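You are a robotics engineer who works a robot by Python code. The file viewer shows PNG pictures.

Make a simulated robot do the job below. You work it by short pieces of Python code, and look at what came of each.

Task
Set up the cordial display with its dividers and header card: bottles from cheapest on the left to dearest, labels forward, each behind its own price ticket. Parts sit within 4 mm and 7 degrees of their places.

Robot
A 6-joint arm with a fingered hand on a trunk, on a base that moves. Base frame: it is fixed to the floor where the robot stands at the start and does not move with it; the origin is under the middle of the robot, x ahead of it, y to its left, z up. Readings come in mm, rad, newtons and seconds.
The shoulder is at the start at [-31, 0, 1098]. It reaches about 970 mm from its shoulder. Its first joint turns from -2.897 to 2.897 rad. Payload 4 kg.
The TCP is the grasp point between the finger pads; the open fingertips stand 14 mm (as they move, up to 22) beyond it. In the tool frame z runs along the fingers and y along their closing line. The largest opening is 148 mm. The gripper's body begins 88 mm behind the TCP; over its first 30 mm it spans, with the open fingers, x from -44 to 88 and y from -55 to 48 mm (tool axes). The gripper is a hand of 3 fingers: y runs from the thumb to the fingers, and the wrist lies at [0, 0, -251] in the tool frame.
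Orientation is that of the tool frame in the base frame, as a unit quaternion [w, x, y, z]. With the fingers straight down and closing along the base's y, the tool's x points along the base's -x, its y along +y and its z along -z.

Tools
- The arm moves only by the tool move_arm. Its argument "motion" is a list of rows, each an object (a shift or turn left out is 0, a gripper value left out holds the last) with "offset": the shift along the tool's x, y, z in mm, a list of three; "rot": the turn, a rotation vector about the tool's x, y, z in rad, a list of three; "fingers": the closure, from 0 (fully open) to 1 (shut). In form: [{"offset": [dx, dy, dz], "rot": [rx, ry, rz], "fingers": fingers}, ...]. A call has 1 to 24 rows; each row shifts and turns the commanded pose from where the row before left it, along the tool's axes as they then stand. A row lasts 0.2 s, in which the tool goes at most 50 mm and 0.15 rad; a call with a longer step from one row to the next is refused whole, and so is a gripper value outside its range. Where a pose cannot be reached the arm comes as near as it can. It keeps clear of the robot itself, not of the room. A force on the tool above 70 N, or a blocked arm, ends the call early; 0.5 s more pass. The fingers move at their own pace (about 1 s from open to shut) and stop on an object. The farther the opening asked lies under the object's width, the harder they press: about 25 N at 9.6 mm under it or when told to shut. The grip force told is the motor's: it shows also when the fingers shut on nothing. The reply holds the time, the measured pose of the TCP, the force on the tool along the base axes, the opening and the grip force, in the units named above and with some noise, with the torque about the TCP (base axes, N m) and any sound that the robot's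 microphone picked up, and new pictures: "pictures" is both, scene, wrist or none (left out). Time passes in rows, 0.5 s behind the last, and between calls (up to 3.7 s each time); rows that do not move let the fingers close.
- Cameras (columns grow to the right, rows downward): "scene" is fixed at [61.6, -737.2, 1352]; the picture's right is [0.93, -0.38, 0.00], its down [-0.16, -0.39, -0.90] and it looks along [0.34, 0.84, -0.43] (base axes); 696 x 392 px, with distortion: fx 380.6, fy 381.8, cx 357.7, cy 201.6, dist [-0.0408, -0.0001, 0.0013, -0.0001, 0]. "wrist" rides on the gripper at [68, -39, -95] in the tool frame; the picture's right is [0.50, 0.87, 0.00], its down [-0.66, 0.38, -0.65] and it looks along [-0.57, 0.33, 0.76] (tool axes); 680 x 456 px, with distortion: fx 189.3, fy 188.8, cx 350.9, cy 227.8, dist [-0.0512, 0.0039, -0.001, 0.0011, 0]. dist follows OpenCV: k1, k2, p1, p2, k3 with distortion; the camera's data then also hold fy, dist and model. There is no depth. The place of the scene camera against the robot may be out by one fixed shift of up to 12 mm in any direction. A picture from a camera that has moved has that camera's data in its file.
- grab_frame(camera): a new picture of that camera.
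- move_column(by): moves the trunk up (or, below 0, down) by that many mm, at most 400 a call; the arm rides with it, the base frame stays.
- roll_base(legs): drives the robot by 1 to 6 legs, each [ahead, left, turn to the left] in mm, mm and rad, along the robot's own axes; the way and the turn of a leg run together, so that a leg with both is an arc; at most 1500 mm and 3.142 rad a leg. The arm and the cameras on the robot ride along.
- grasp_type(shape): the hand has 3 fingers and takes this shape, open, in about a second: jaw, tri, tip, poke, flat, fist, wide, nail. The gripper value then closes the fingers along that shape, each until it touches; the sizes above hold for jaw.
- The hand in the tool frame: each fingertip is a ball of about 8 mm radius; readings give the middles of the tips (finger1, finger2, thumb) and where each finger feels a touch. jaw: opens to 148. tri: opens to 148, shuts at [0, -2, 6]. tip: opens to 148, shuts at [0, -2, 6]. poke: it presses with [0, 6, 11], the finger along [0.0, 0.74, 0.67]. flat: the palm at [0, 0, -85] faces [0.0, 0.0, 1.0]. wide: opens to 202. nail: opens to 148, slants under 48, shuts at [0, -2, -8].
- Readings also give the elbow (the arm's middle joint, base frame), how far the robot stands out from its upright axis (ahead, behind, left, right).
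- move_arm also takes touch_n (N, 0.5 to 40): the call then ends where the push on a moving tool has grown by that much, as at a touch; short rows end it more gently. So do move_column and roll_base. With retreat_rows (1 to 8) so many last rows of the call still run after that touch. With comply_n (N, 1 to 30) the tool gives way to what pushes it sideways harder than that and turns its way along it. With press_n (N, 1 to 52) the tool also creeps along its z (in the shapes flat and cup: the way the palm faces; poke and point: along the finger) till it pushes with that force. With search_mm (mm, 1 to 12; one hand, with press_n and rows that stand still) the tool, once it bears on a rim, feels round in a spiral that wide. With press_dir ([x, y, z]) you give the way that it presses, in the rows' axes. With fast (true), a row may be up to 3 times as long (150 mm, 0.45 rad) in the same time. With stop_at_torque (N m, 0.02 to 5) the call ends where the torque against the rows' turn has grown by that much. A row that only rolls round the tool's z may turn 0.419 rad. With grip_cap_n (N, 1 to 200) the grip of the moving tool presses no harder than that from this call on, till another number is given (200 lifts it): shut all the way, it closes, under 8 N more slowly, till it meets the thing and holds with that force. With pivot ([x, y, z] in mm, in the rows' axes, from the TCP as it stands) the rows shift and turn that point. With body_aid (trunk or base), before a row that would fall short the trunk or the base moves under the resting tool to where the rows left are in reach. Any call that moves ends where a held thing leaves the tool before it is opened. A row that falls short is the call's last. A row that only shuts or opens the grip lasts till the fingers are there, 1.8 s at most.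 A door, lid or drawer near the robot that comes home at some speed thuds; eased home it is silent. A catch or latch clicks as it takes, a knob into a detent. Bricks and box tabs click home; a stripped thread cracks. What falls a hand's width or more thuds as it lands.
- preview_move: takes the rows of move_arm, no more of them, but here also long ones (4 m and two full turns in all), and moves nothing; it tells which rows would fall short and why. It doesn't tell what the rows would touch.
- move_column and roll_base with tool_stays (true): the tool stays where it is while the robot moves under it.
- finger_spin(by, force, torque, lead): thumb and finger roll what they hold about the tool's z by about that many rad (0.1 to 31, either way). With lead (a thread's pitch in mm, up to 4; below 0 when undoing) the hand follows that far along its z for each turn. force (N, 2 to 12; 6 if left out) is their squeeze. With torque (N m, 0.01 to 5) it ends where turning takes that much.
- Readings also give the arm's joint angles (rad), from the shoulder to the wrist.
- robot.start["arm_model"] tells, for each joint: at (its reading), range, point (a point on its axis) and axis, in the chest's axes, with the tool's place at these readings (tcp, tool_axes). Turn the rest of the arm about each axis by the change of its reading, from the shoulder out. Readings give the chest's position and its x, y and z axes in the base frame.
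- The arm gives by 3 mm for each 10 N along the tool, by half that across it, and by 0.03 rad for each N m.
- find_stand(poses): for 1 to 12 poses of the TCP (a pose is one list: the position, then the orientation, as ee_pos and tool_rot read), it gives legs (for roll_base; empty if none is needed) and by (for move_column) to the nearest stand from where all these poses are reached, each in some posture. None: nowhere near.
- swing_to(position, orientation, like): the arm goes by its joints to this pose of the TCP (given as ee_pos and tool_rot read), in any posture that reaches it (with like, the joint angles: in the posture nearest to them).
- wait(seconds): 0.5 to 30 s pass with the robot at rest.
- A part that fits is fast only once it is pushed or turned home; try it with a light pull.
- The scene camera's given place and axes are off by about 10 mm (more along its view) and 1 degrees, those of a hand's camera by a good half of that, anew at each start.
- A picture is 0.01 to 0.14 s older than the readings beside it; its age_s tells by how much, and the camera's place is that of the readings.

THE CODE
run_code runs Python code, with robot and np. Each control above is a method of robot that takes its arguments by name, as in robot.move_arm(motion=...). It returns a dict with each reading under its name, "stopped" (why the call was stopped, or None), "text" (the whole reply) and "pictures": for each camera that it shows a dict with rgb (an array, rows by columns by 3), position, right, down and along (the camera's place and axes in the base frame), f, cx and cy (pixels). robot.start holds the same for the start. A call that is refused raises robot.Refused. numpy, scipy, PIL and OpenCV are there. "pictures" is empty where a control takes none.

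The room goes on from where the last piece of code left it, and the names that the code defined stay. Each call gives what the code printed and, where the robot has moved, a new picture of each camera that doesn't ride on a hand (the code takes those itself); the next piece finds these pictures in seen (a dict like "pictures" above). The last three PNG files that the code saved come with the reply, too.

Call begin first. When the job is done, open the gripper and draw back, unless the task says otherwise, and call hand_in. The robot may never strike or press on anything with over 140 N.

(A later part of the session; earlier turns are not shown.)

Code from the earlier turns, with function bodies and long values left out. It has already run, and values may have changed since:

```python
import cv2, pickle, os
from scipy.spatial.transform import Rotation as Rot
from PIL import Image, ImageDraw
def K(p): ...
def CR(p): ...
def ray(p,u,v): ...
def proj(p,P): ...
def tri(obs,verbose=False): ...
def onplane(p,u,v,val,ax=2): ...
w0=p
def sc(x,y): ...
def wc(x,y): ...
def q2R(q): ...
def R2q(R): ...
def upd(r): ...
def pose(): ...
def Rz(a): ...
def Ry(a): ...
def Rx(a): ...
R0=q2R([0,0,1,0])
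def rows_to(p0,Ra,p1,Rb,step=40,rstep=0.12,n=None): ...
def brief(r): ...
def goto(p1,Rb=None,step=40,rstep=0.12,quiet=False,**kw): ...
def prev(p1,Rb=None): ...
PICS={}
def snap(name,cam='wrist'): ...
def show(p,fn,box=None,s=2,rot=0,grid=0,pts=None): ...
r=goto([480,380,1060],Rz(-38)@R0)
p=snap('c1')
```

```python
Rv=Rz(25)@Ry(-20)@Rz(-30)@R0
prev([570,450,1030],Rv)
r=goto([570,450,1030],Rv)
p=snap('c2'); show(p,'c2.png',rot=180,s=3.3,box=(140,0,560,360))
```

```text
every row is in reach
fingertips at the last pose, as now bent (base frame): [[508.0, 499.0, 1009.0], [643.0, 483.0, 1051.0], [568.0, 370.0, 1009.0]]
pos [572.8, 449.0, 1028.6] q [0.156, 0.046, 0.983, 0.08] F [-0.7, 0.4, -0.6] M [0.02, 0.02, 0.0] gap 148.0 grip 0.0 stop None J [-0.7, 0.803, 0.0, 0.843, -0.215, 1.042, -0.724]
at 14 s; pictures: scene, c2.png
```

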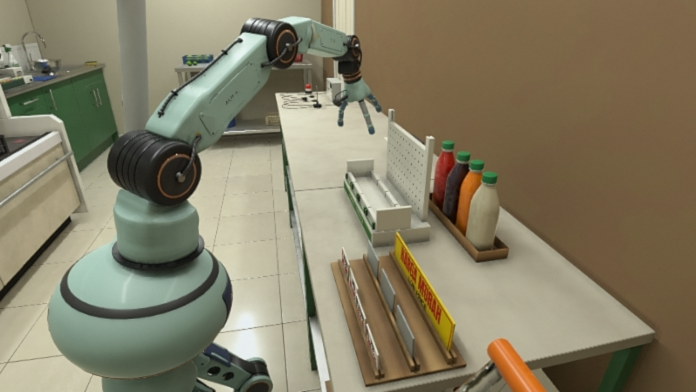

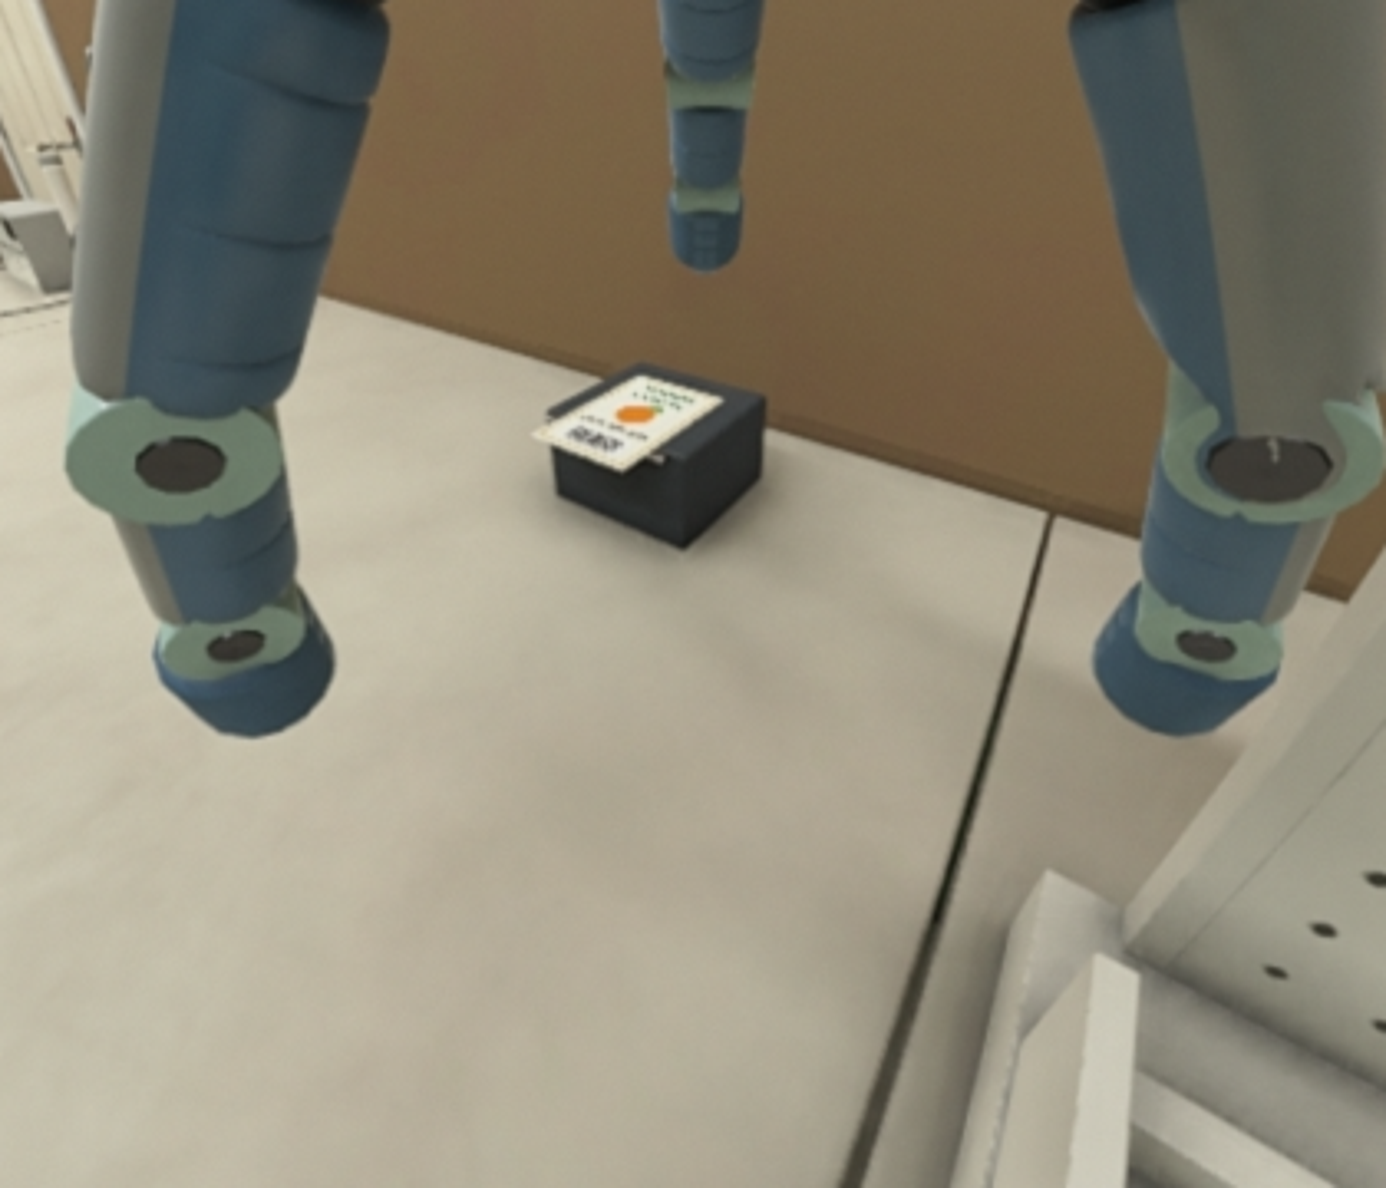

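```python
def view(name,P,R,**kw):
    r=goto(P,R,quiet=True,**kw)
    r=upd(robot.wait(seconds=0.6))
    print(name,brief(r))
    return snap(name)
goto([400,380,1080],Rz(-38)@R0)
def VR(yaw,tilt=0,roll=0): # yaw of view dir; tilt: fingers forward
    return Rz(yaw)@Rx(roll)@Ry(-tilt)@Rz(-30)@R0
V=[('d1',[400,260,1060],VR(-45,10)),
   ('d2',[400,170,1060],VR(-8,20)),
   ('d3',[400,110,1010],VR(-8,0)),
   ('d4',[390,40,1040],VR(25,10)),
   ('d5',[370,-10,1100],VR(35,25)),
   ('d6',[400,110,1120],VR(-8,10,25)),
   ('d7',[400,130,1120],VR(-8,10,-25)),
   ('d8',[360,130,1020],VR(-8,35,0)),
]
for n,P,R in V:
    view(n,P,R)
def sheet(names,fn,cols=2,s=1,rot=180):
    ims=[Image.fromarray(PICS[n]['rgb']).rotate(rot) for n in names]
    W,H=ims[0].size; rows=(len(ims)+cols-1)//cols
    S=Image.new('RGB',(W*cols,H*rows))
    for i,im in enumerate(ims): S.paste(im,((i%cols)*W,(i//cols)*H))
    S.resize((int(S.width*s),int(S.height*s))).save(fn)
sheet(['d1','d2','d3','d4'],'sh1.png');sheet(['d5','d6','d7','d8'],'sh2.png')
```

```text
pos [399.6, 379.8, 1081.4] q [0.002, 0.324, 0.946, 0.001] F [-0.7, 0.2, -0.4] M [-0.03, 0.0, 0.03] gap 148.0 grip 0.1 stop None J [-0.775, 0.449, 0.0, 1.302, -0.115, 1.279, -0.108]
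d1 pos [398.0, 259.2, 1057.6] q [0.083, 0.606, 0.791, -0.012] F [0.4, -0.2, 0.5] M [0.03, -0.02, 0.01] gap 148.0 grip 0.0 stop None J [-0.672, 0.248, 0.0, 1.686, -0.298, 1.087, 0.543]
d2 pos [401.6, 171.3, 1062.7] q [0.172, 0.322, 0.93, 0.034] F [0.6, 0.1, -0.3] M [-0.02, -0.06, 0.0] gap 148.0 grip 0.0 stop None J [-0.531, -0.003, 0.0, 2.049, -0.443, 0.724, -0.091]
d3 pos [400.7, 109.9, 1008.9] q [-0.003, 0.326, 0.945, 0.0] F [0.1, 0.0, 0.5] M [0.01, -0.01, 0.0] gap 148.0 grip 0.1 stop None J [-0.267, 0.162, 0.0, 1.927, -0.049, 0.908, -0.613]
d4 pos [388.4, 41.3, 1040.0] q [0.079, 0.042, 0.995, 0.037] F [-0.3, -0.1, 1.1] M [-0.01, 0.02, -0.01] gap 148.0 grip 0.1 stop None J [-0.072, -0.038, 0.0, 2.105, 0.065, 0.756, -1.457]
d5 pos [370.1, -11.1, 1100.5] q [0.181, -0.04, 0.976, 0.116] F [0.1, -0.1, 0.1] M [-0.02, -0.02, 0.01] gap 148.0 grip 0.1 stop None J [0.253, -0.232, 0.0, 2.196, 0.517, 0.803, -2.22]
d6 pos [399.5, 109.2, 1117.9] q [0.043, 0.332, 0.914, 0.228] F [0.3, 0.4, 0.9] M [0.0, -0.03, 0.03] gap 148.0 grip 0.2 stop None J [-0.035, -0.12, 0.0, 2.028, 0.508, 0.881, -1.129]
d7 pos [400.7, 132.1, 1123.9] q [0.125, 0.299, 0.926, -0.192] F [-0.1, 0.1, -0.1] M [0.03, -0.01, -0.02] gap 148.0 grip 0.0 stop None J [-0.59, 0.136, 0.0, 1.71, -0.536, 1.363, -0.187]
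d8 pos [358.2, 127.2, 1018.8] q [0.295, 0.311, 0.902, 0.056] F [0.1, -0.1, -0.1] M [-0.03, -0.04, 0.0] gap 148.0 grip 0.1 stop None J [-0.586, -0.113, 0.0, 2.456, -1.243, 0.494, 0.737]
at 33 s; pictures: scene, sh1.png, sh2.png
```

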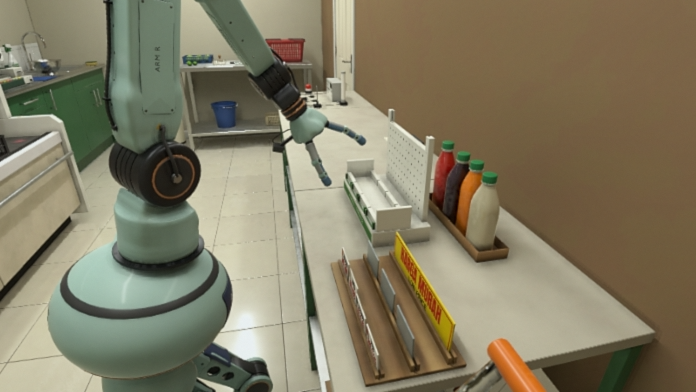

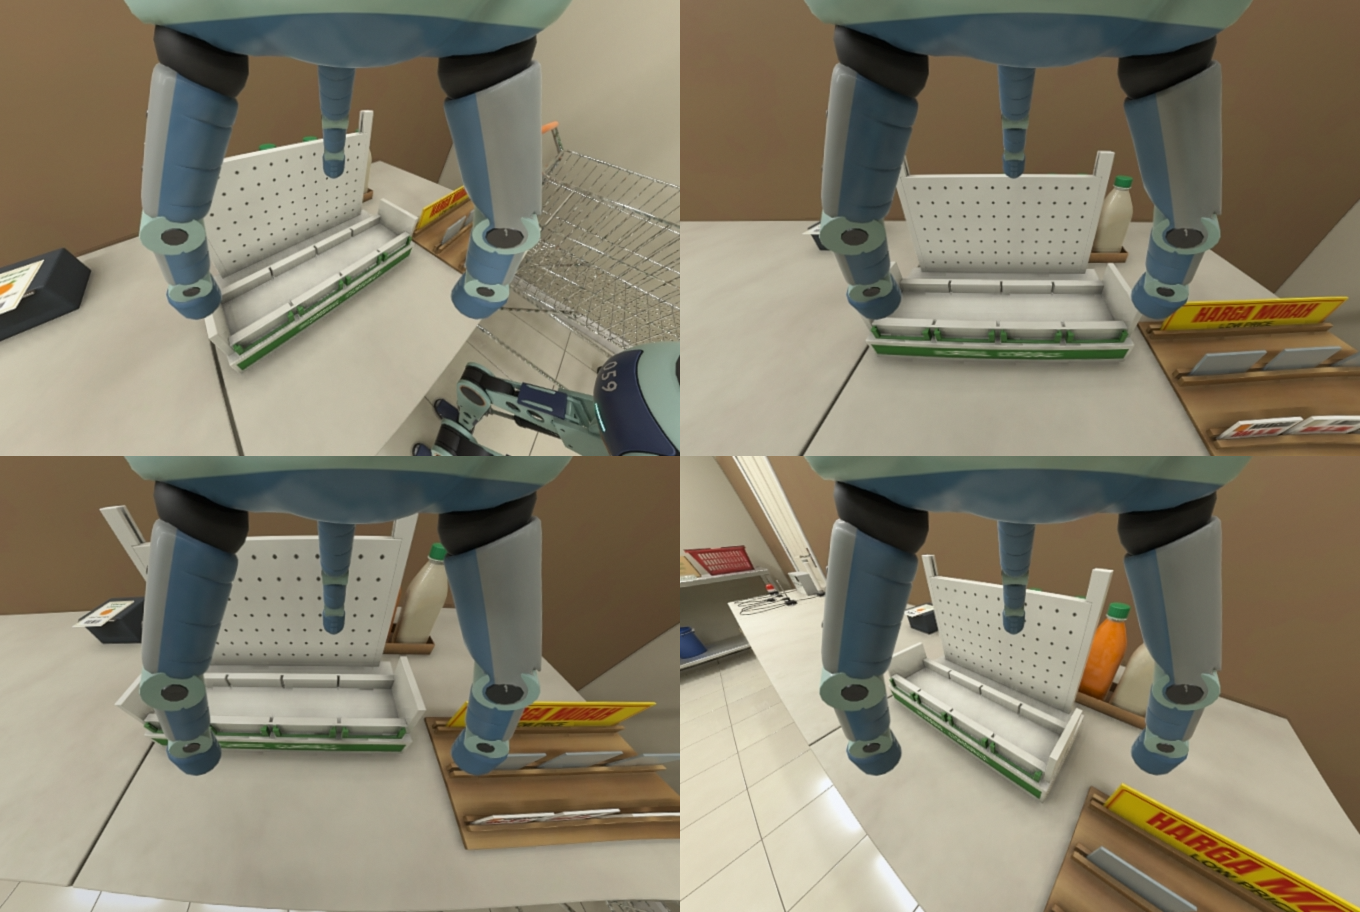

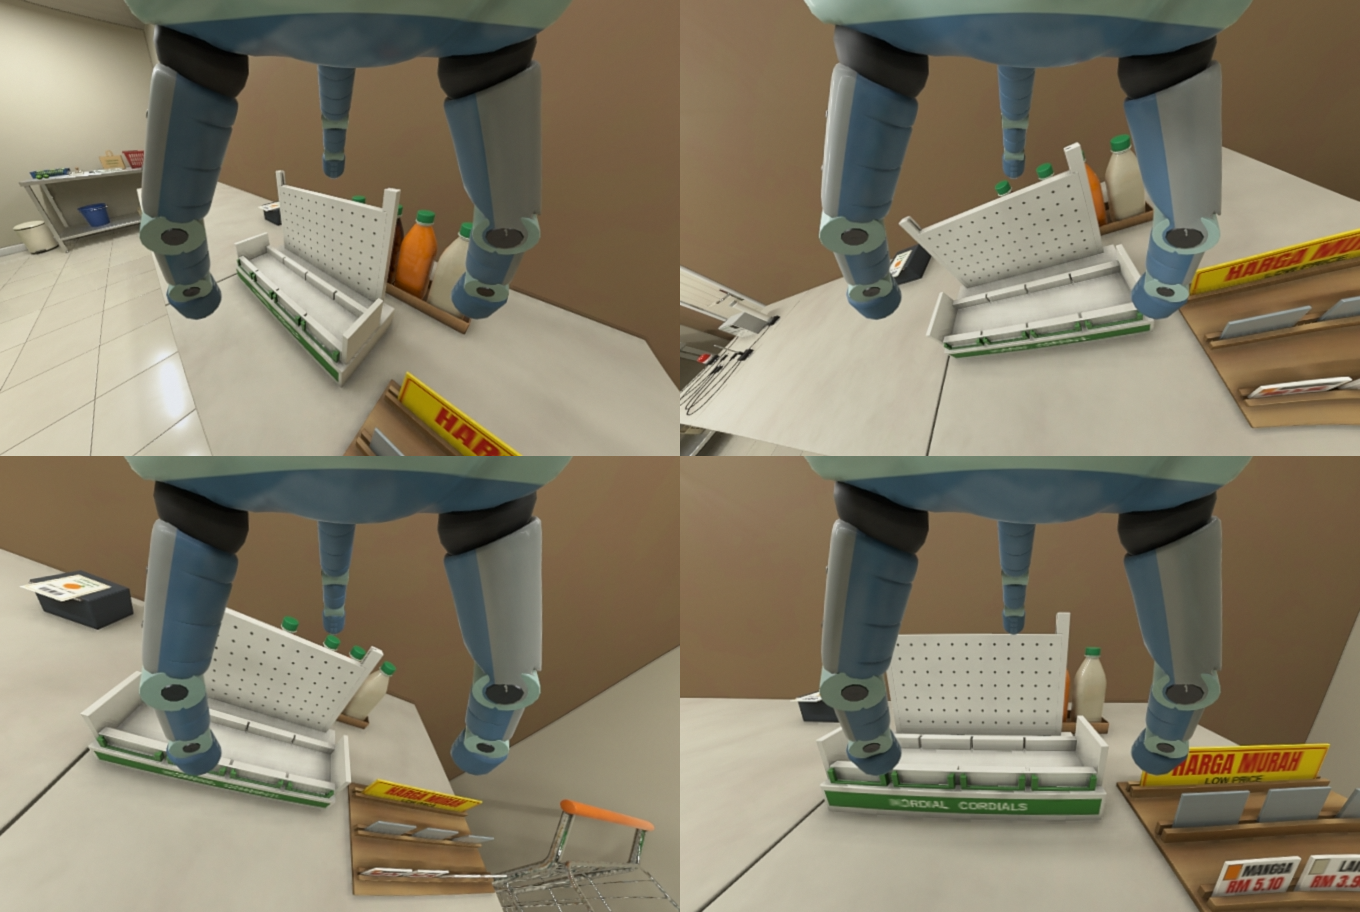

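```python
from scipy import ndimage as ndi
from scipy.optimize import least_squares
def holes(p):
    g=p['rgb'].astype(float).mean(2)
    bg=ndi.grey_closing(g,size=(7,7))
    d=bg-g
    m=(d>18)&(bg>120)
    lab,n=ndi.label(m)
    out=[]
    for i,sl in enumerate(ndi.find_objects(lab)):
        h=sl[0].stop-sl[0].start;w=sl[1].stop-sl[1].start
        if h>7 or w>7: continue
        y0=max(sl[0].start-1,0);x0=max(sl[1].start-1,0)
        dd=np.clip(d[y0:sl[0].stop+1,x0:sl[1].stop+1]-6,0,None)
        if dd.max()<20: continue
        yy,xx=np.mgrid[y0:y0+dd.shape[0],x0:x0+dd.shape[1]]
        out.append([(dd*xx).sum()/dd.sum(),(dd*yy).sum()/dd.sum()])
    return np.array(out)
p=PICS['d2'];H=holes(p)
show(p,'t.png',box=(240,150,480,320),s=6,grid=10)
im=Image.open('t.png');d=ImageDraw.Draw(im)
for u,v in H:
    x=(u-240+.5)*6;y=(v-150+.5)*6;d.ellipse([x-2,y-2,x+2,y+2],fill=(255,0,0))
im.save('t.png')
show(PICS['d8'],'t2.png',box=(240,150,480,320),s=6,grid=10)
```

```text
at 33 s; pictures: t.png, t2.png
```

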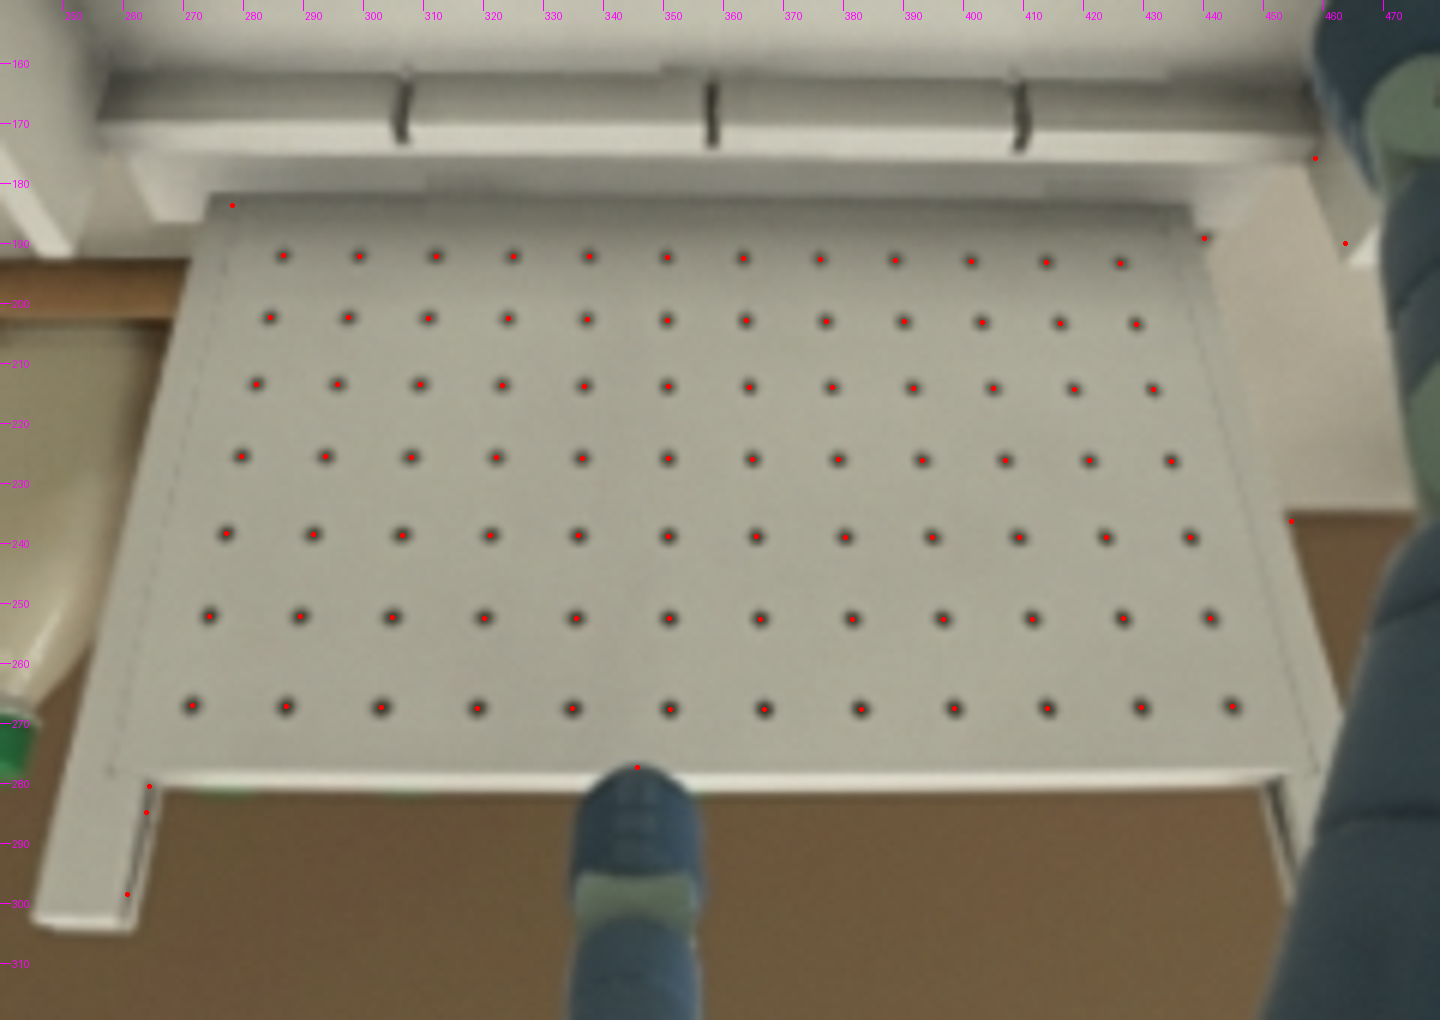

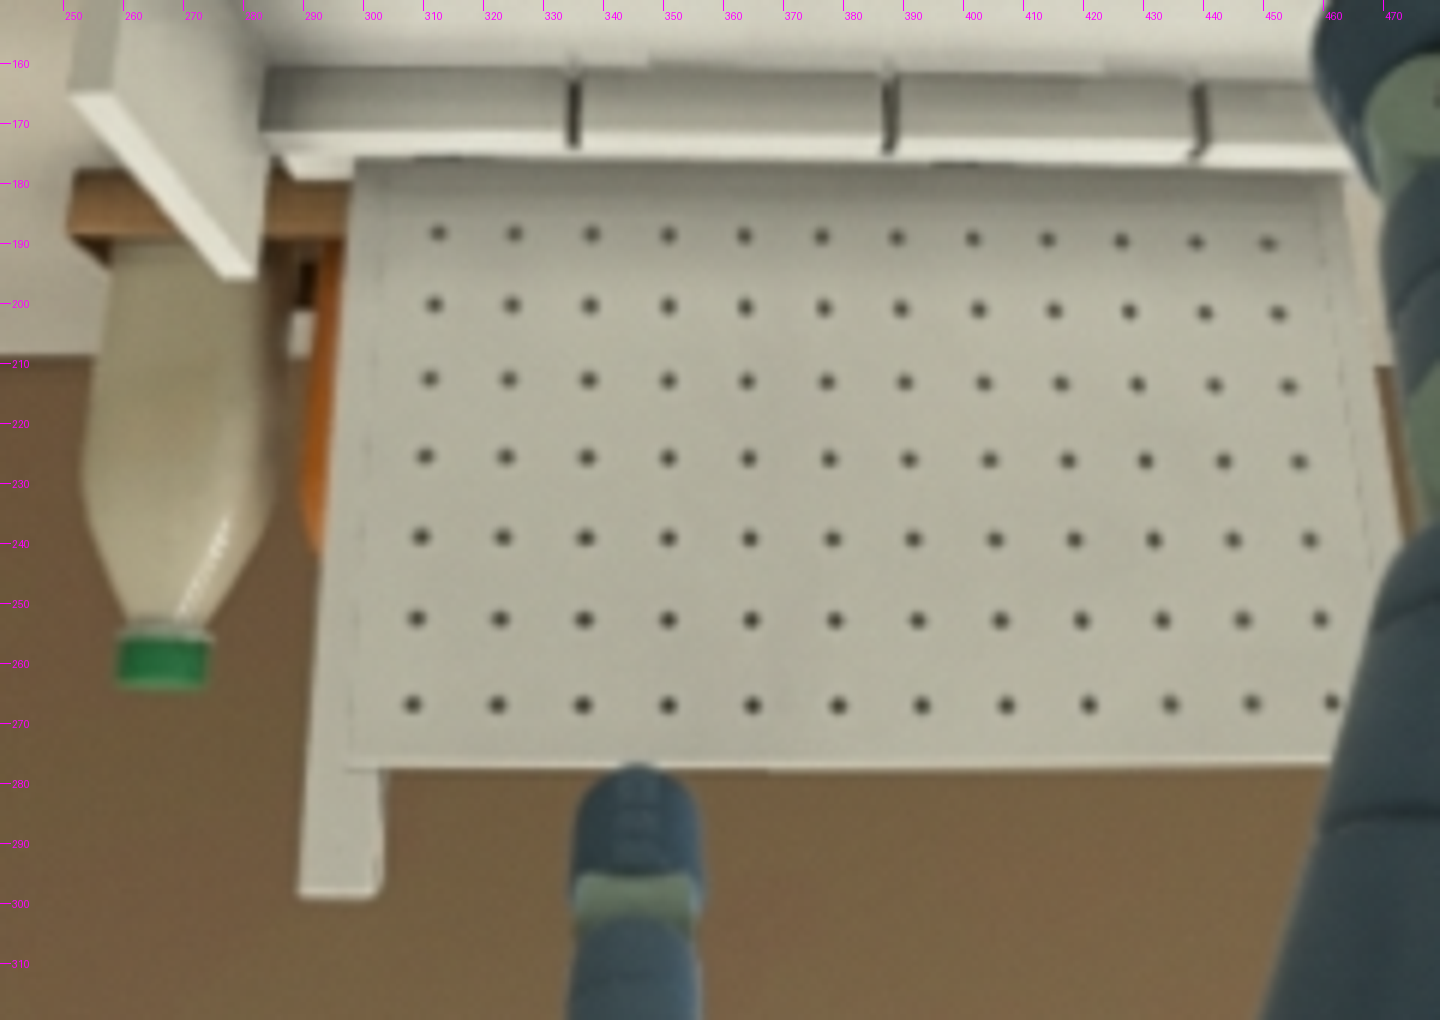

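```python
IJ=np.array([(i,j) for j in range(7) for i in range(12)],float) # i: from right(-y) to left, j: bottom->top
def board(b):
    R=Rot.from_euler('zyx',b[3:6],degrees=True).as_matrix()
    L=np.c_[np.zeros(len(IJ)),(IJ[:,0]-5.5)*b[6],(IJ[:,1]-3)*b[7]]
    return b[:3]+L@R.T
def corr(p,h):
    q=dict(p);C=CR(p)
    q['position']=np.array(p['position'],float)+C.T@h[:3]
    C2=Rot.from_rotvec(h[3:6]).as_matrix()@C
    q['right'],q['down'],q['along']=C2
    return q
man={'d2':[(286.7,192),(426.3,193.2),(271.5,267),(444.8,267.2)],'d8':[(312.5,188.2),(450.8,190),(308.2,266.8),(461.5,266.6)]}
ci=[0,11,72,83]
def f0(b):
    B=board(np.r_[b[:4],0,0,b[4],b[4]])[ci]
    return np.concatenate([(proj(PICS[n],B)-np.array(man[n])).ravel() for n in man])
s_=least_squares(f0,[545,110,980,-8,20]);print(s_.x,s_.fun)
b=np.r_[s_.x[:4],0,0,s_.x[4],s_.x[4]]
HO={n:holes(PICS[n]) for n in PICS if n[0] in 'abcd'}
h=np.zeros(6)
def assoc(names,b,h,thr):
    A={}
    for n in names:
        pp=proj(corr(PICS[n],h),board(b));D=np.linalg.norm(pp[:,None]-HO[n][None],axis=2)
        k=D.argmin(1);ok=(D.min(1)<thr)&(D.argmin(0)[k]==np.arange(len(pp)))
        A[n]=(np.where(ok)[0],HO[n][k[ok]])
    return A
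def fit(A,b,h,prior=1):
    def f(x):
        B=board(x[:8])
        return np.concatenate([(proj(corr(PICS[n],x[8:]),B[i])-uv).ravel() for n,(i,uv) in A.items() if len(i)>5]+[prior*x[8:11]/5,prior*x[11:]/0.01])
    s=least_squares(f,np.r_[b,h],loss='soft_l1',f_scale=0.5,x_scale=[1]*3+[.3]*3+[.1]*2+[1]*3+[.005]*3)
    return s.x[:8],s.x[8:],s
for names,thr in [(['d2','d8','d3'],4),(['d2','d8','d3','b1','b2','d6','d7'],4),(['d2','d8','d3','b1','b2','d6','d7','d1','d4','c1'],3),(['d2','d8','d3','b1','b2','d6','d7','d1','d4','c1','d5'],2.5),(['d2','d8','d3','b1','b2','d6','d7','d1','d4','c1','d5'],1.5)]:
    A=assoc(names,b,h,thr);b,h,s_=fit(A,b,h)
    print(b,h[:3],np.degrees(h[3:]),{n:len(A[n][0]) for n in A},np.sqrt(np.mean(s_.fun**2)))
for n,(i,uv) in A.items():
    e=proj(corr(PICS[n],h),board(b)[i])-uv;print(n,e.mean(0),e.std(0))
```

```text
[576.22 157.66 965.3   -9.01  24.2 ] [-0.05  0.23  0.29  0.19 -0.24 -0.25 -0.06 -0.02  0.08  0.25  0.37  0.19 -0.16 -0.42 -0.1  -0.06]
[576.86 160.19 965.9   -9.01  -0.09  -0.    23.97  24.12] [0.24 0.74 3.18] [-0.05 -0.39 -0.05] {'d2': 84, 'd8': 84, 'd3': 60} 0.11252421339428346
[577.6  162.42 965.58  -8.73  -0.29  -0.21  24.13  24.28] [ 1.33 -0.91  1.93] [ 0.26 -0.57  0.3 ] {'d2': 84, 'd8': 84, 'd3': 60, 'b1': 48, 'b2': 65, 'd6': 84, 'd7': 68} 0.23830644781809485
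[577.97 163.85 965.65  -8.66  -0.07  -0.18  24.14  24.29] [3.34 0.69 1.59] [ 0.03 -0.47  0.32] {'d2': 84, 'd8': 84, 'd3': 60, 'b1': 48, 'b2': 65, 'd6': 84, 'd7': 68, 'd1': 76, 'd4': 81, 'c1': 54} 0.27519428298491244
[577.61 164.36 965.73  -8.73   0.02  -0.19  24.14  24.31] [4.05 1.35 1.03] [-0.13 -0.42  0.3 ] {'d2': 84, 'd8': 84, 'd3': 60, 'b1': 48, 'b2': 65, 'd6': 84, 'd7': 68, 'd1': 76, 'd4': 81, 'c1': 54, 'd5': 83} 0.3100510213611938
[577.62 164.36 965.73  -8.74   0.03  -0.2   24.14  24.31] [4.12 1.41 1.02] [-0.14 -0.4   0.3 ] {'d2': 84, 'd8': 84, 'd3': 60, 'b1': 47, 'b2': 64, 'd6': 84, 'd7': 68, 'd1': 76, 'd4': 81, 'c1': 53, 'd5': 83} 0.2956760768407305
d2 [ 0.1  -0.02] [0.08 0.06]
d8 [0.06 0.07] [0.12 0.1 ]
d3 [-0.62 -0.45] [0.17 0.12]
b1 [0.26 0.  ] [0.1  0.09]
b2 [0.2  0.39] [0.1  0.14]
d6 [ 0.11 -0.25] [0.11 0.09]
d7 [0.   0.37] [0.09 0.11]
d1 [-0.24  0.38] [0.13 0.11]
d4 [ 0.09 -0.08] [0.13 0.07]
c1 [0.15 0.14] [0.2 0.2]
d5 [-0.23 -0.53] [0.12 0.12]
at 33 s; pictures: none, as the robot has not moved
```

```python
for i in range(5):
    r=robot.wait(seconds=0.5)
    p=robot.grab_frame(camera='wrist')['pictures']['wrist']
    H=holes(p)
    pp=proj(corr(p,h),board(b));D=np.linalg.norm(pp[:,None]-H[None],axis=2);k=D.argmin(1);ok=D.min(1)<2
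    print(r['ee_pos'],r['tool_rot'],p['position'],np.round(p['along']*1000,1),np.round(p['right']*1000,1),H[k[ok]].mean(0),(pp[ok]-H[k[ok]]).mean(0))
print(r['fingertips'])
# nominal mount
CM=np.array([[0.5,np.sqrt(3)/2,0],[-0.6553,0.3783,-0.6538],[-0.5662,0.3269,0.7566]])
u_,_,v_=np.linalg.svd(CM);CM=u_@v_
for n in ['d1','d3','d5','d8']:
    p=PICS[n];P,R=p['ee'];print(R.T@(p['position']-P), np.degrees(Rot.from_matrix(CR(p)@R@CM.T).as_rotvec()))
```

```text
[358.2, 127.2, 1018.8] [0.295, 0.311, 0.902, 0.056] [ 241.5  145.5 1052.5] [ 959.3 -139.4 -245.7] [142.8 989.8  -4.4] [384.02 226.93] [0.06 0.08]
[358.2, 127.1, 1018.8] [0.295, 0.311, 0.902, 0.056] [ 241.5  145.5 1052.5] [ 959.3 -139.4 -245.7] [142.7 989.8  -4.4] [384.03 226.93] [0.04 0.08]
[358.2, 127.1, 1018.8] [0.295, 0.311, 0.902, 0.056] [ 241.5  145.5 1052.5] [ 959.3 -139.4 -245.7] [142.7 989.8  -4.5] [384.02 226.94] [0.05 0.08]
[358.2, 127.1, 1018.8] [0.295, 0.311, 0.902, 0.056] [ 241.5  145.5 1052.5] [ 959.3 -139.4 -245.7] [142.7 989.8  -4.5] [384.03 226.93] [0.04 0.08]
[358.2, 127.1, 1018.8] [0.294, 0.311, 0.902, 0.055] [ 241.5  145.5 1052.5] [ 959.3 -139.4 -245.7] [142.7 989.8  -4.5] [384.03 226.94] [0.04 0.08]
[[71.1, 41.4, 6.1], [-71.2, 41.6, 6.4], [0.3, -82.1, 5.8]]
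[ 67.92 -36.92 -95.36] [-0.02  0.06  0.02]
[ 68.2  -38.19 -94.64] [0.05 0.02 0.02]
[ 65.81 -37.35 -95.93] [ 0.06 -0.15 -0.07]
[ 67.95 -37.36 -95.27] [0.01 0.14 0.07]
at 36 s; pictures: scene
```

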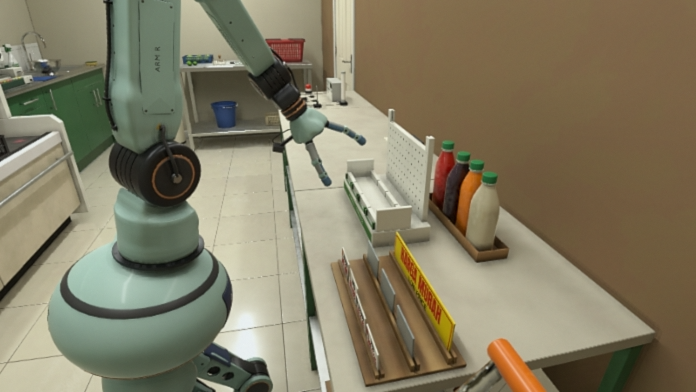

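```python
def from_ee(p):
    q=dict(p);P,R=p['ee'];q['position']=P+R@np.array([68,-39,-95.]);q['right'],q['down'],q['along']=CM@R.T
    return q
def from_ee2(p):
    q=dict(p);P,R=p['ee'];R=CR(p).T@CM;q['position']=P+R@np.array([68,-39,-95.])
    return q
for nm,fn in [('cam',lambda p:p),('ee',from_ee),('ee pos, cam rot',from_ee2)]:
    PP={n:fn(PICS[n]) for n in A}
    def f(x):
        B=board(x[:8])
        return np.concatenate([(proj(corr(PP[n],x[8:]),B[i])-uv).ravel() for n,(i,uv) in A.items()])
    s_=least_squares(f,np.r_[b,h],x_scale=[1]*3+[.3]*3+[.1]*2+[1]*3+[.005]*3)
    print(nm,s_.x[:11],np.degrees(s_.x[11:]),np.sqrt(np.mean(s_.fun**2)))
for n in PICS:
    p=PICS[n];P,R=p['ee'];print(n,p['position']-(P+R@np.array([68,-39,-95.])), np.degrees(Rot.from_matrix(CR(p)@R@CM.T).as_rotvec()))
```

```text
cam [577.6  164.51 965.83  -8.72   0.04  -0.18  24.14  24.3    4.05   1.44   0.98] [-0.14 -0.43  0.3 ] 0.2933089011135194
ee [577.61 165.67 963.08  -8.94  -0.11  -0.11  24.18  24.33   5.89  -1.68   2.94] [ 0.06 -0.3   0.1 ] 0.4377377773855714
ee pos, cam rot [577.41 165.67 964.2   -9.01  -0.08  -0.14  24.19  24.33   6.32  -0.93   1.89] [ 0.07 -0.23  0.05] 0.44011821927670364
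a1 [ 0.94  0.67 -0.14] [-0.07  0.04 -0.06]
a2 [2.27 0.24 0.68] [ 0.09 -0.07 -0.  ]
a3 [ 1.65  0.03 -0.63] [-0.12 -0.03 -0.08]
b1 [ 1.16 -0.57  0.3 ] [-0.05 -0.   -0.01]
b2 [ 0.18 -2.7  -1.22] [-0.13 -0.08  0.18]
c1 [-0.44 -1.48 -0.28] [-0.06 -0.01 -0.04]
c2 [-0.98  0.87  0.52] [-0.05 -0.03  0.1 ]
d1 [1.98 0.52 0.54] [-0.02  0.06  0.02]
d2 [ 1.38 -0.85 -0.49] [-0.09  0.    0.01]
d3 [ 0.34  0.76 -0.36] [0.05 0.02 0.02]
d4 [ 0.48 -0.66  0.36] [0.09 0.1  0.01]
d5 [1.52 1.46 1.99] [ 0.06 -0.15 -0.07]
d6 [ 0.83 -0.38  0.76] [ 0.03 -0.11  0.06]
d7 [ 0.48 -0.58 -0.82] [-0.12  0.14 -0.08]
d8 [0.74 1.31 0.72] [0.01 0.14 0.07]
at 36 s; pictures: none, as the robot has not moved
```

```python
YAW=-8.73
RS=Rz(YAW); OS=np.array([b[0],b[1],0.])
def S2B(P): return np.array(P,float)@RS.T+OS
def B2S(P): return (np.array(P,float)-OS)@RS
bb=b.copy(); bb[3]=YAW; bb[4]=0; bb[5]=0; bb[6]=24.15; bb[7]=24.3
BRD=board(bb)
def refine(p,verbose=False,sp=1.0,sr=0.002):
    q=corr(p,h); H=holes(p)
    if len(H)<6: return q
    x=np.zeros(6)
    for thr in (3,1.2):
        pp=proj(corr(q,x),BRD);D=np.linalg.norm(pp[:,None]-H[None],axis=2)
        k=D.argmin(1);ok=(D.min(1)<thr)&(D.argmin(0)[k]==np.arange(len(pp)))
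        if ok.sum()<12:
            if verbose: print('no board',ok.sum())
            return q
        f=lambda x:np.r_[(proj(corr(q,x),BRD[ok])-H[k[ok]]).ravel()/0.25,x[:3]/sp,x[3:]/sr]
        s=least_squares(f,x,loss='soft_l1',x_scale=[1]*3+[.003]*3);x=s.x
    if verbose: print('board',ok.sum(),CR(q).T@x[:3],np.degrees(x[3:]),'rms',np.sqrt(np.mean((s.fun[:-6]*.25)**2)).round(3))
    return corr(q,x)
C={}
for n in PICS:
    print(n,end=' ');C[n]=refine(PICS[n],True) if n in A else corr(PICS[n],h)
def ortho(p,plane,val,ra,rb,s=5,tick=10,T=S2B):
    # plane 'z': horizontal axis = -Y (left on left), vertical = X up.  'x': horiz -Y, vert Z.  'y': horiz X, vert Z
    a=np.arange(ra[0],ra[1],(1 if ra[1]>ra[0] else -1)/s); bv=np.arange(rb[1],rb[0],-1/s)
    AA,BB=np.meshgrid(a,bv);V=np.full_like(AA,val)
    P={'z':(BB,AA,V),'x':(V,AA,BB),'y':(AA,V,BB)}[plane]
    P=T(np.stack(P,-1).reshape(-1,3))
    c=(P-p['position'])@CR(p).T
    x=c[:,0]/c[:,2];y=c[:,1]/c[:,2];k1,k2,p1,p2,k3=p['dist'];r2=x*x+y*y;f=1+k1*r2+k2*r2**2
    u=(x*f+2*p1*x*y+p2*(r2+2*x*x))*p['f']+p['cx'];v=(y*f+p1*(r2+2*y*y)+2*p2*x*y)*p['fy']+p['cy']
    u[(c[:,2]<0)|(r2>7)]=-10
    im=cv2.remap(p['rgb'],u.reshape(AA.shape).astype(np.float32),v.reshape(AA.shape).astype(np.float32),cv2.INTER_CUBIC)
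    im=Image.fromarray(im);d=ImageDraw.Draw(im)
    for t in range(int(np.ceil(min(ra)/tick)*tick),int(max(ra))+1,tick):
        x=abs(t-ra[0])*s;d.line([(x,0),(x,8)],fill=(255,0,255));d.line([(x,im.height-8),(x,im.height)],fill=(255,0,255));d.text((x+2,8),str(t),fill=(255,0,255))
    for t in range(int(np.ceil(rb[0]/tick)*tick),int(rb[1])+1,tick):
        y=(rb[1]-t)*s;d.line([(0,y),(8,y)],fill=(255,0,255));d.line([(im.width-8,y),(im.width,y)],fill=(255,0,255));d.text((10,y-5),str(t),fill=(255,0,255))
    return im
def vstack(ims,fn):
    S=Image.new('RGB',(max(i.width for i in ims),sum(i.height+4 for i in ims)));y=0
    for i in ims: S.paste(i,(0,y));y+=i.height+4
    S.save(fn)
def hstack(ims,fn):
    S=Image.new('RGB',(sum(i.width+4 for i in ims),max(i.height for i in ims)));x=0
    for i in ims: S.paste(i,(x,0));x+=i.width+4
    S.save(fn)
print(B2S(tri([(C['d2'],358.2,170.2),(C['d8'],388,172)],True)))
vstack([ortho(C[n],'z',885,(190,-190),(-160,10),s=3.5) for n in ['d3','c1']],'t.png')
```

```text
a1 a2 a3 b1 board 47 [ 0.05 -0.07 -0.33] [-0.01 -0.12 -0.06] rms 0.087
b2 board 64 [-0.21 -0.01  0.42] [ 0.03 -0.11 -0.09] rms 0.073
c1 board 53 [-0.79  0.29  0.06] [ 0.15 -0.07  0.04] rms 0.118
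c2 d1 board 76 [-1.35 -1.43 -0.08] [ 0.1  -0.27 -0.08] rms 0.076
d2 board 84 [-0.45 -0.48 -0.05] [ 0.02 -0.12 -0.2 ] rms 0.061
d3 board 60 [-0.36 -1.29 -0.83] [ 0.   -0.14 -0.1 ] rms 0.116
d4 board 81 [ 0.48 -0.17 -0.48] [ 0.01 -0.12 -0.16] rms 0.078
d5 board 83 [-0.1  -1.86 -1.51] [ 0.09 -0.12 -0.14] rms 0.094
d6 board 84 [ 0.29 -0.14 -0.56] [-0.05 -0.07 -0.21] rms 0.062
d7 board 68 [ 0.01 -0.76  0.1 ] [ 0.11 -0.13 -0.03] rms 0.073
d8 board 84 [ 0.26 -0.62 -0.12] [-0.03 -0.12 -0.3 ] rms 0.062
[527.79 171.78 886.56] [array([ 0., -0.]), array([-0.1,  0. ])]
[-50.38  -0.23 886.56]
at 36 s; pictures: t.png
```

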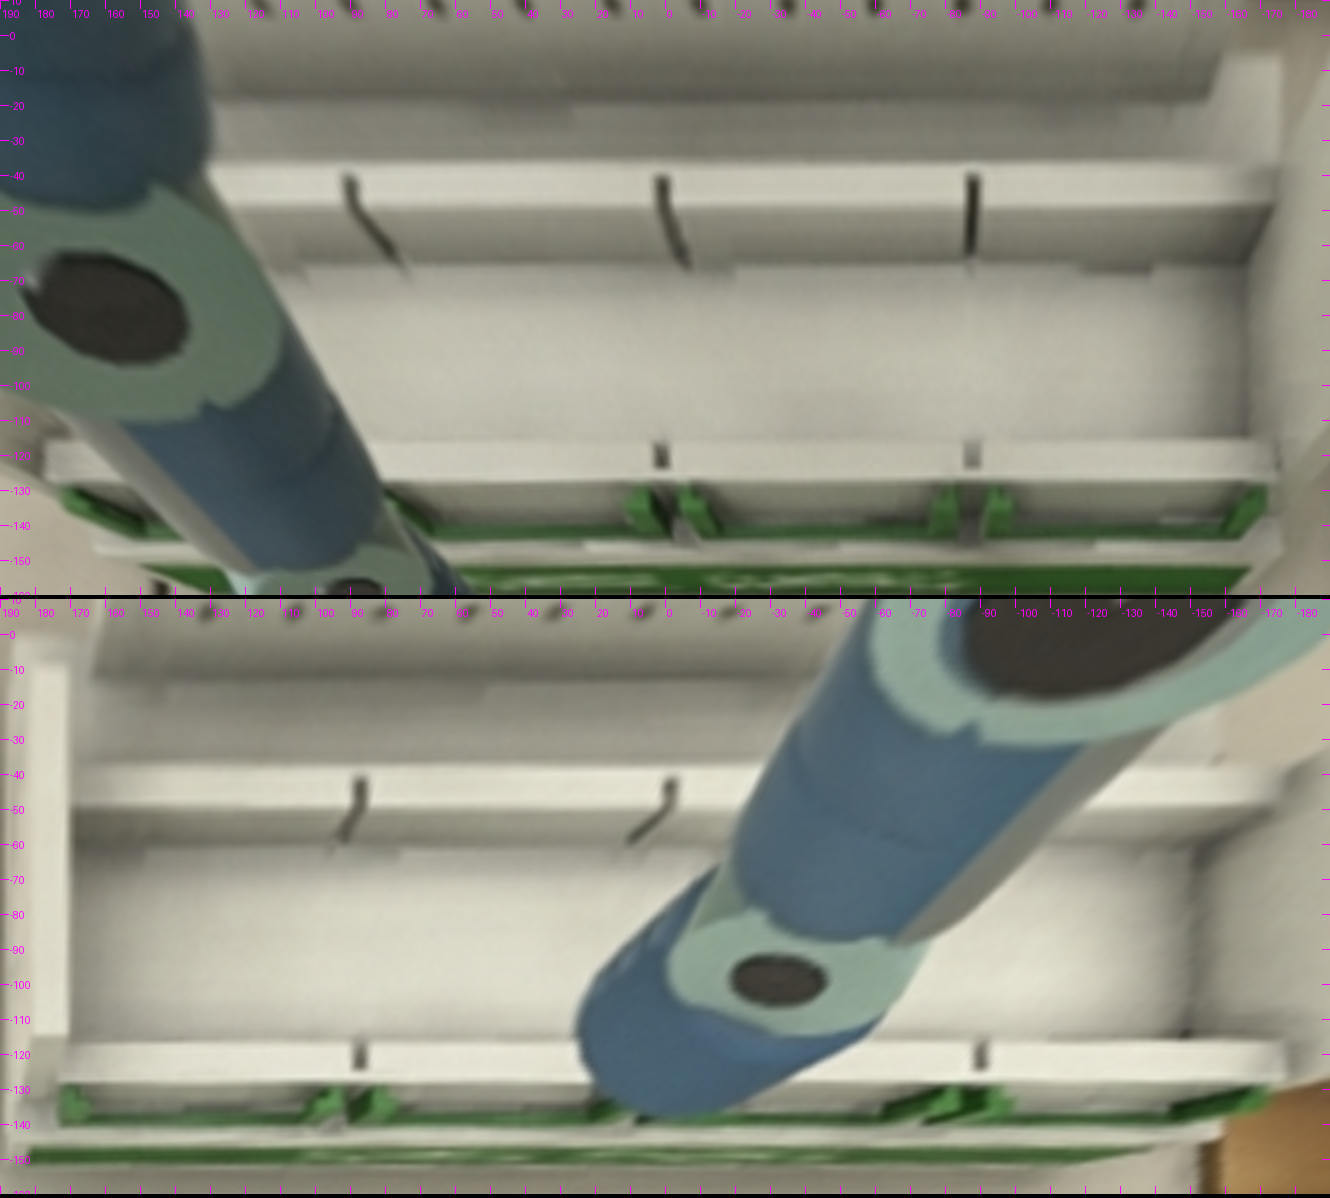

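```python
def SR(yaw,tilt=0,roll=0): return RS@VR(yaw,tilt,roll)
goto(S2B([-200,0,1030]),SR(0))
view('e1',S2B([-135,-40,1000]),SR(-90))
view('e2',S2B([-135,-40,950]),SR(-90))
view('e3',S2B([-135,40,950]),SR(-90))
view('e4',S2B([-150,0,970]),SR(-30))
view('e5',S2B([-150,0,970]),SR(30))
view('e6',S2B([-135,40,950]),SR(90))
view('e7',S2B([-135,-40,950]),SR(90))
sheet(['e2','e4','e5','e6'],'sh1.png')
show(PICS['e3'],'t.png',box=(220,0,480,280),s=5,rot=180)
```

```text
pos [380.2, 196.3, 1030.2] q [0.0, 0.331, 0.944, -0.002] F [-0.7, 0.1, -0.2] M [-0.01, -0.01, 0.01] gap 148.0 grip 0.0 stop None J [-0.478, 0.169, 0.0, 1.861, -0.086, 0.979, -0.374]
e1 pos [438.2, 143.6, 999.0] q [-0.001, 0.902, 0.431, 0.0] F [-0.7, -0.2, 0.0] M [-0.03, -0.04, 0.01] gap 148.0 grip 0.0 stop None J [-0.316, 0.281, 0.0, 1.775, -0.058, 0.941, 1.025]
e2 pos [437.0, 146.3, 950.5] q [-0.001, 0.902, 0.431, 0.0] F [-0.2, -0.2, 0.1] M [-0.03, -0.01, 0.02] gap 148.0 grip 0.1 stop None J [-0.314, 0.353, 0.0, 1.82, -0.063, 0.822, 1.031]
e3 pos [450.8, 225.9, 951.0] q [0.0, 0.9, 0.435, 0.0] F [1.2, 0.7, -0.9] M [0.02, -0.02, -0.03] gap 148.0 grip 0.1 stop None J [-0.456, 0.449, 0.0, 1.658, -0.084, 0.897, 1.173]
e4 pos [428.9, 185.4, 967.2] q [0.001, 0.563, 0.826, 0.001] F [0.1, 0.2, 0.4] M [0.01, 0.01, 0.01] gap 148.0 grip 0.2 stop None J [-0.401, 0.34, 0.0, 1.791, -0.077, 0.867, 0.075]
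e5 pos [430.9, 188.2, 971.3] q [-0.001, 0.078, 0.997, 0.002] F [0.1, -0.1, 0.2] M [-0.01, -0.03, -0.01] gap 148.0 grip 0.1 stop None J [-0.405, 0.339, 0.0, 1.78, -0.073, 0.881, -0.969]
e6 pos [449.8, 224.0, 950.5] q [-0.001, -0.433, 0.901, -0.002] F [-0.2, -0.3, 0.5] M [-0.04, -0.02, 0.02] gap 148.0 grip 0.0 stop None J [-0.456, 0.447, 0.0, 1.669, -0.093, 0.892, -1.958]
e7 pos [436.3, 146.5, 950.2] q [0.001, -0.433, 0.902, 0.0] F [-0.2, 0.0, -0.2] M [0.0, -0.02, 0.03] gap 148.0 grip 0.1 stop None J [-0.318, 0.347, 0.0, 1.827, -0.065, 0.819, -2.108]
at 54 s; pictures: scene, sh1.png, t.png
```

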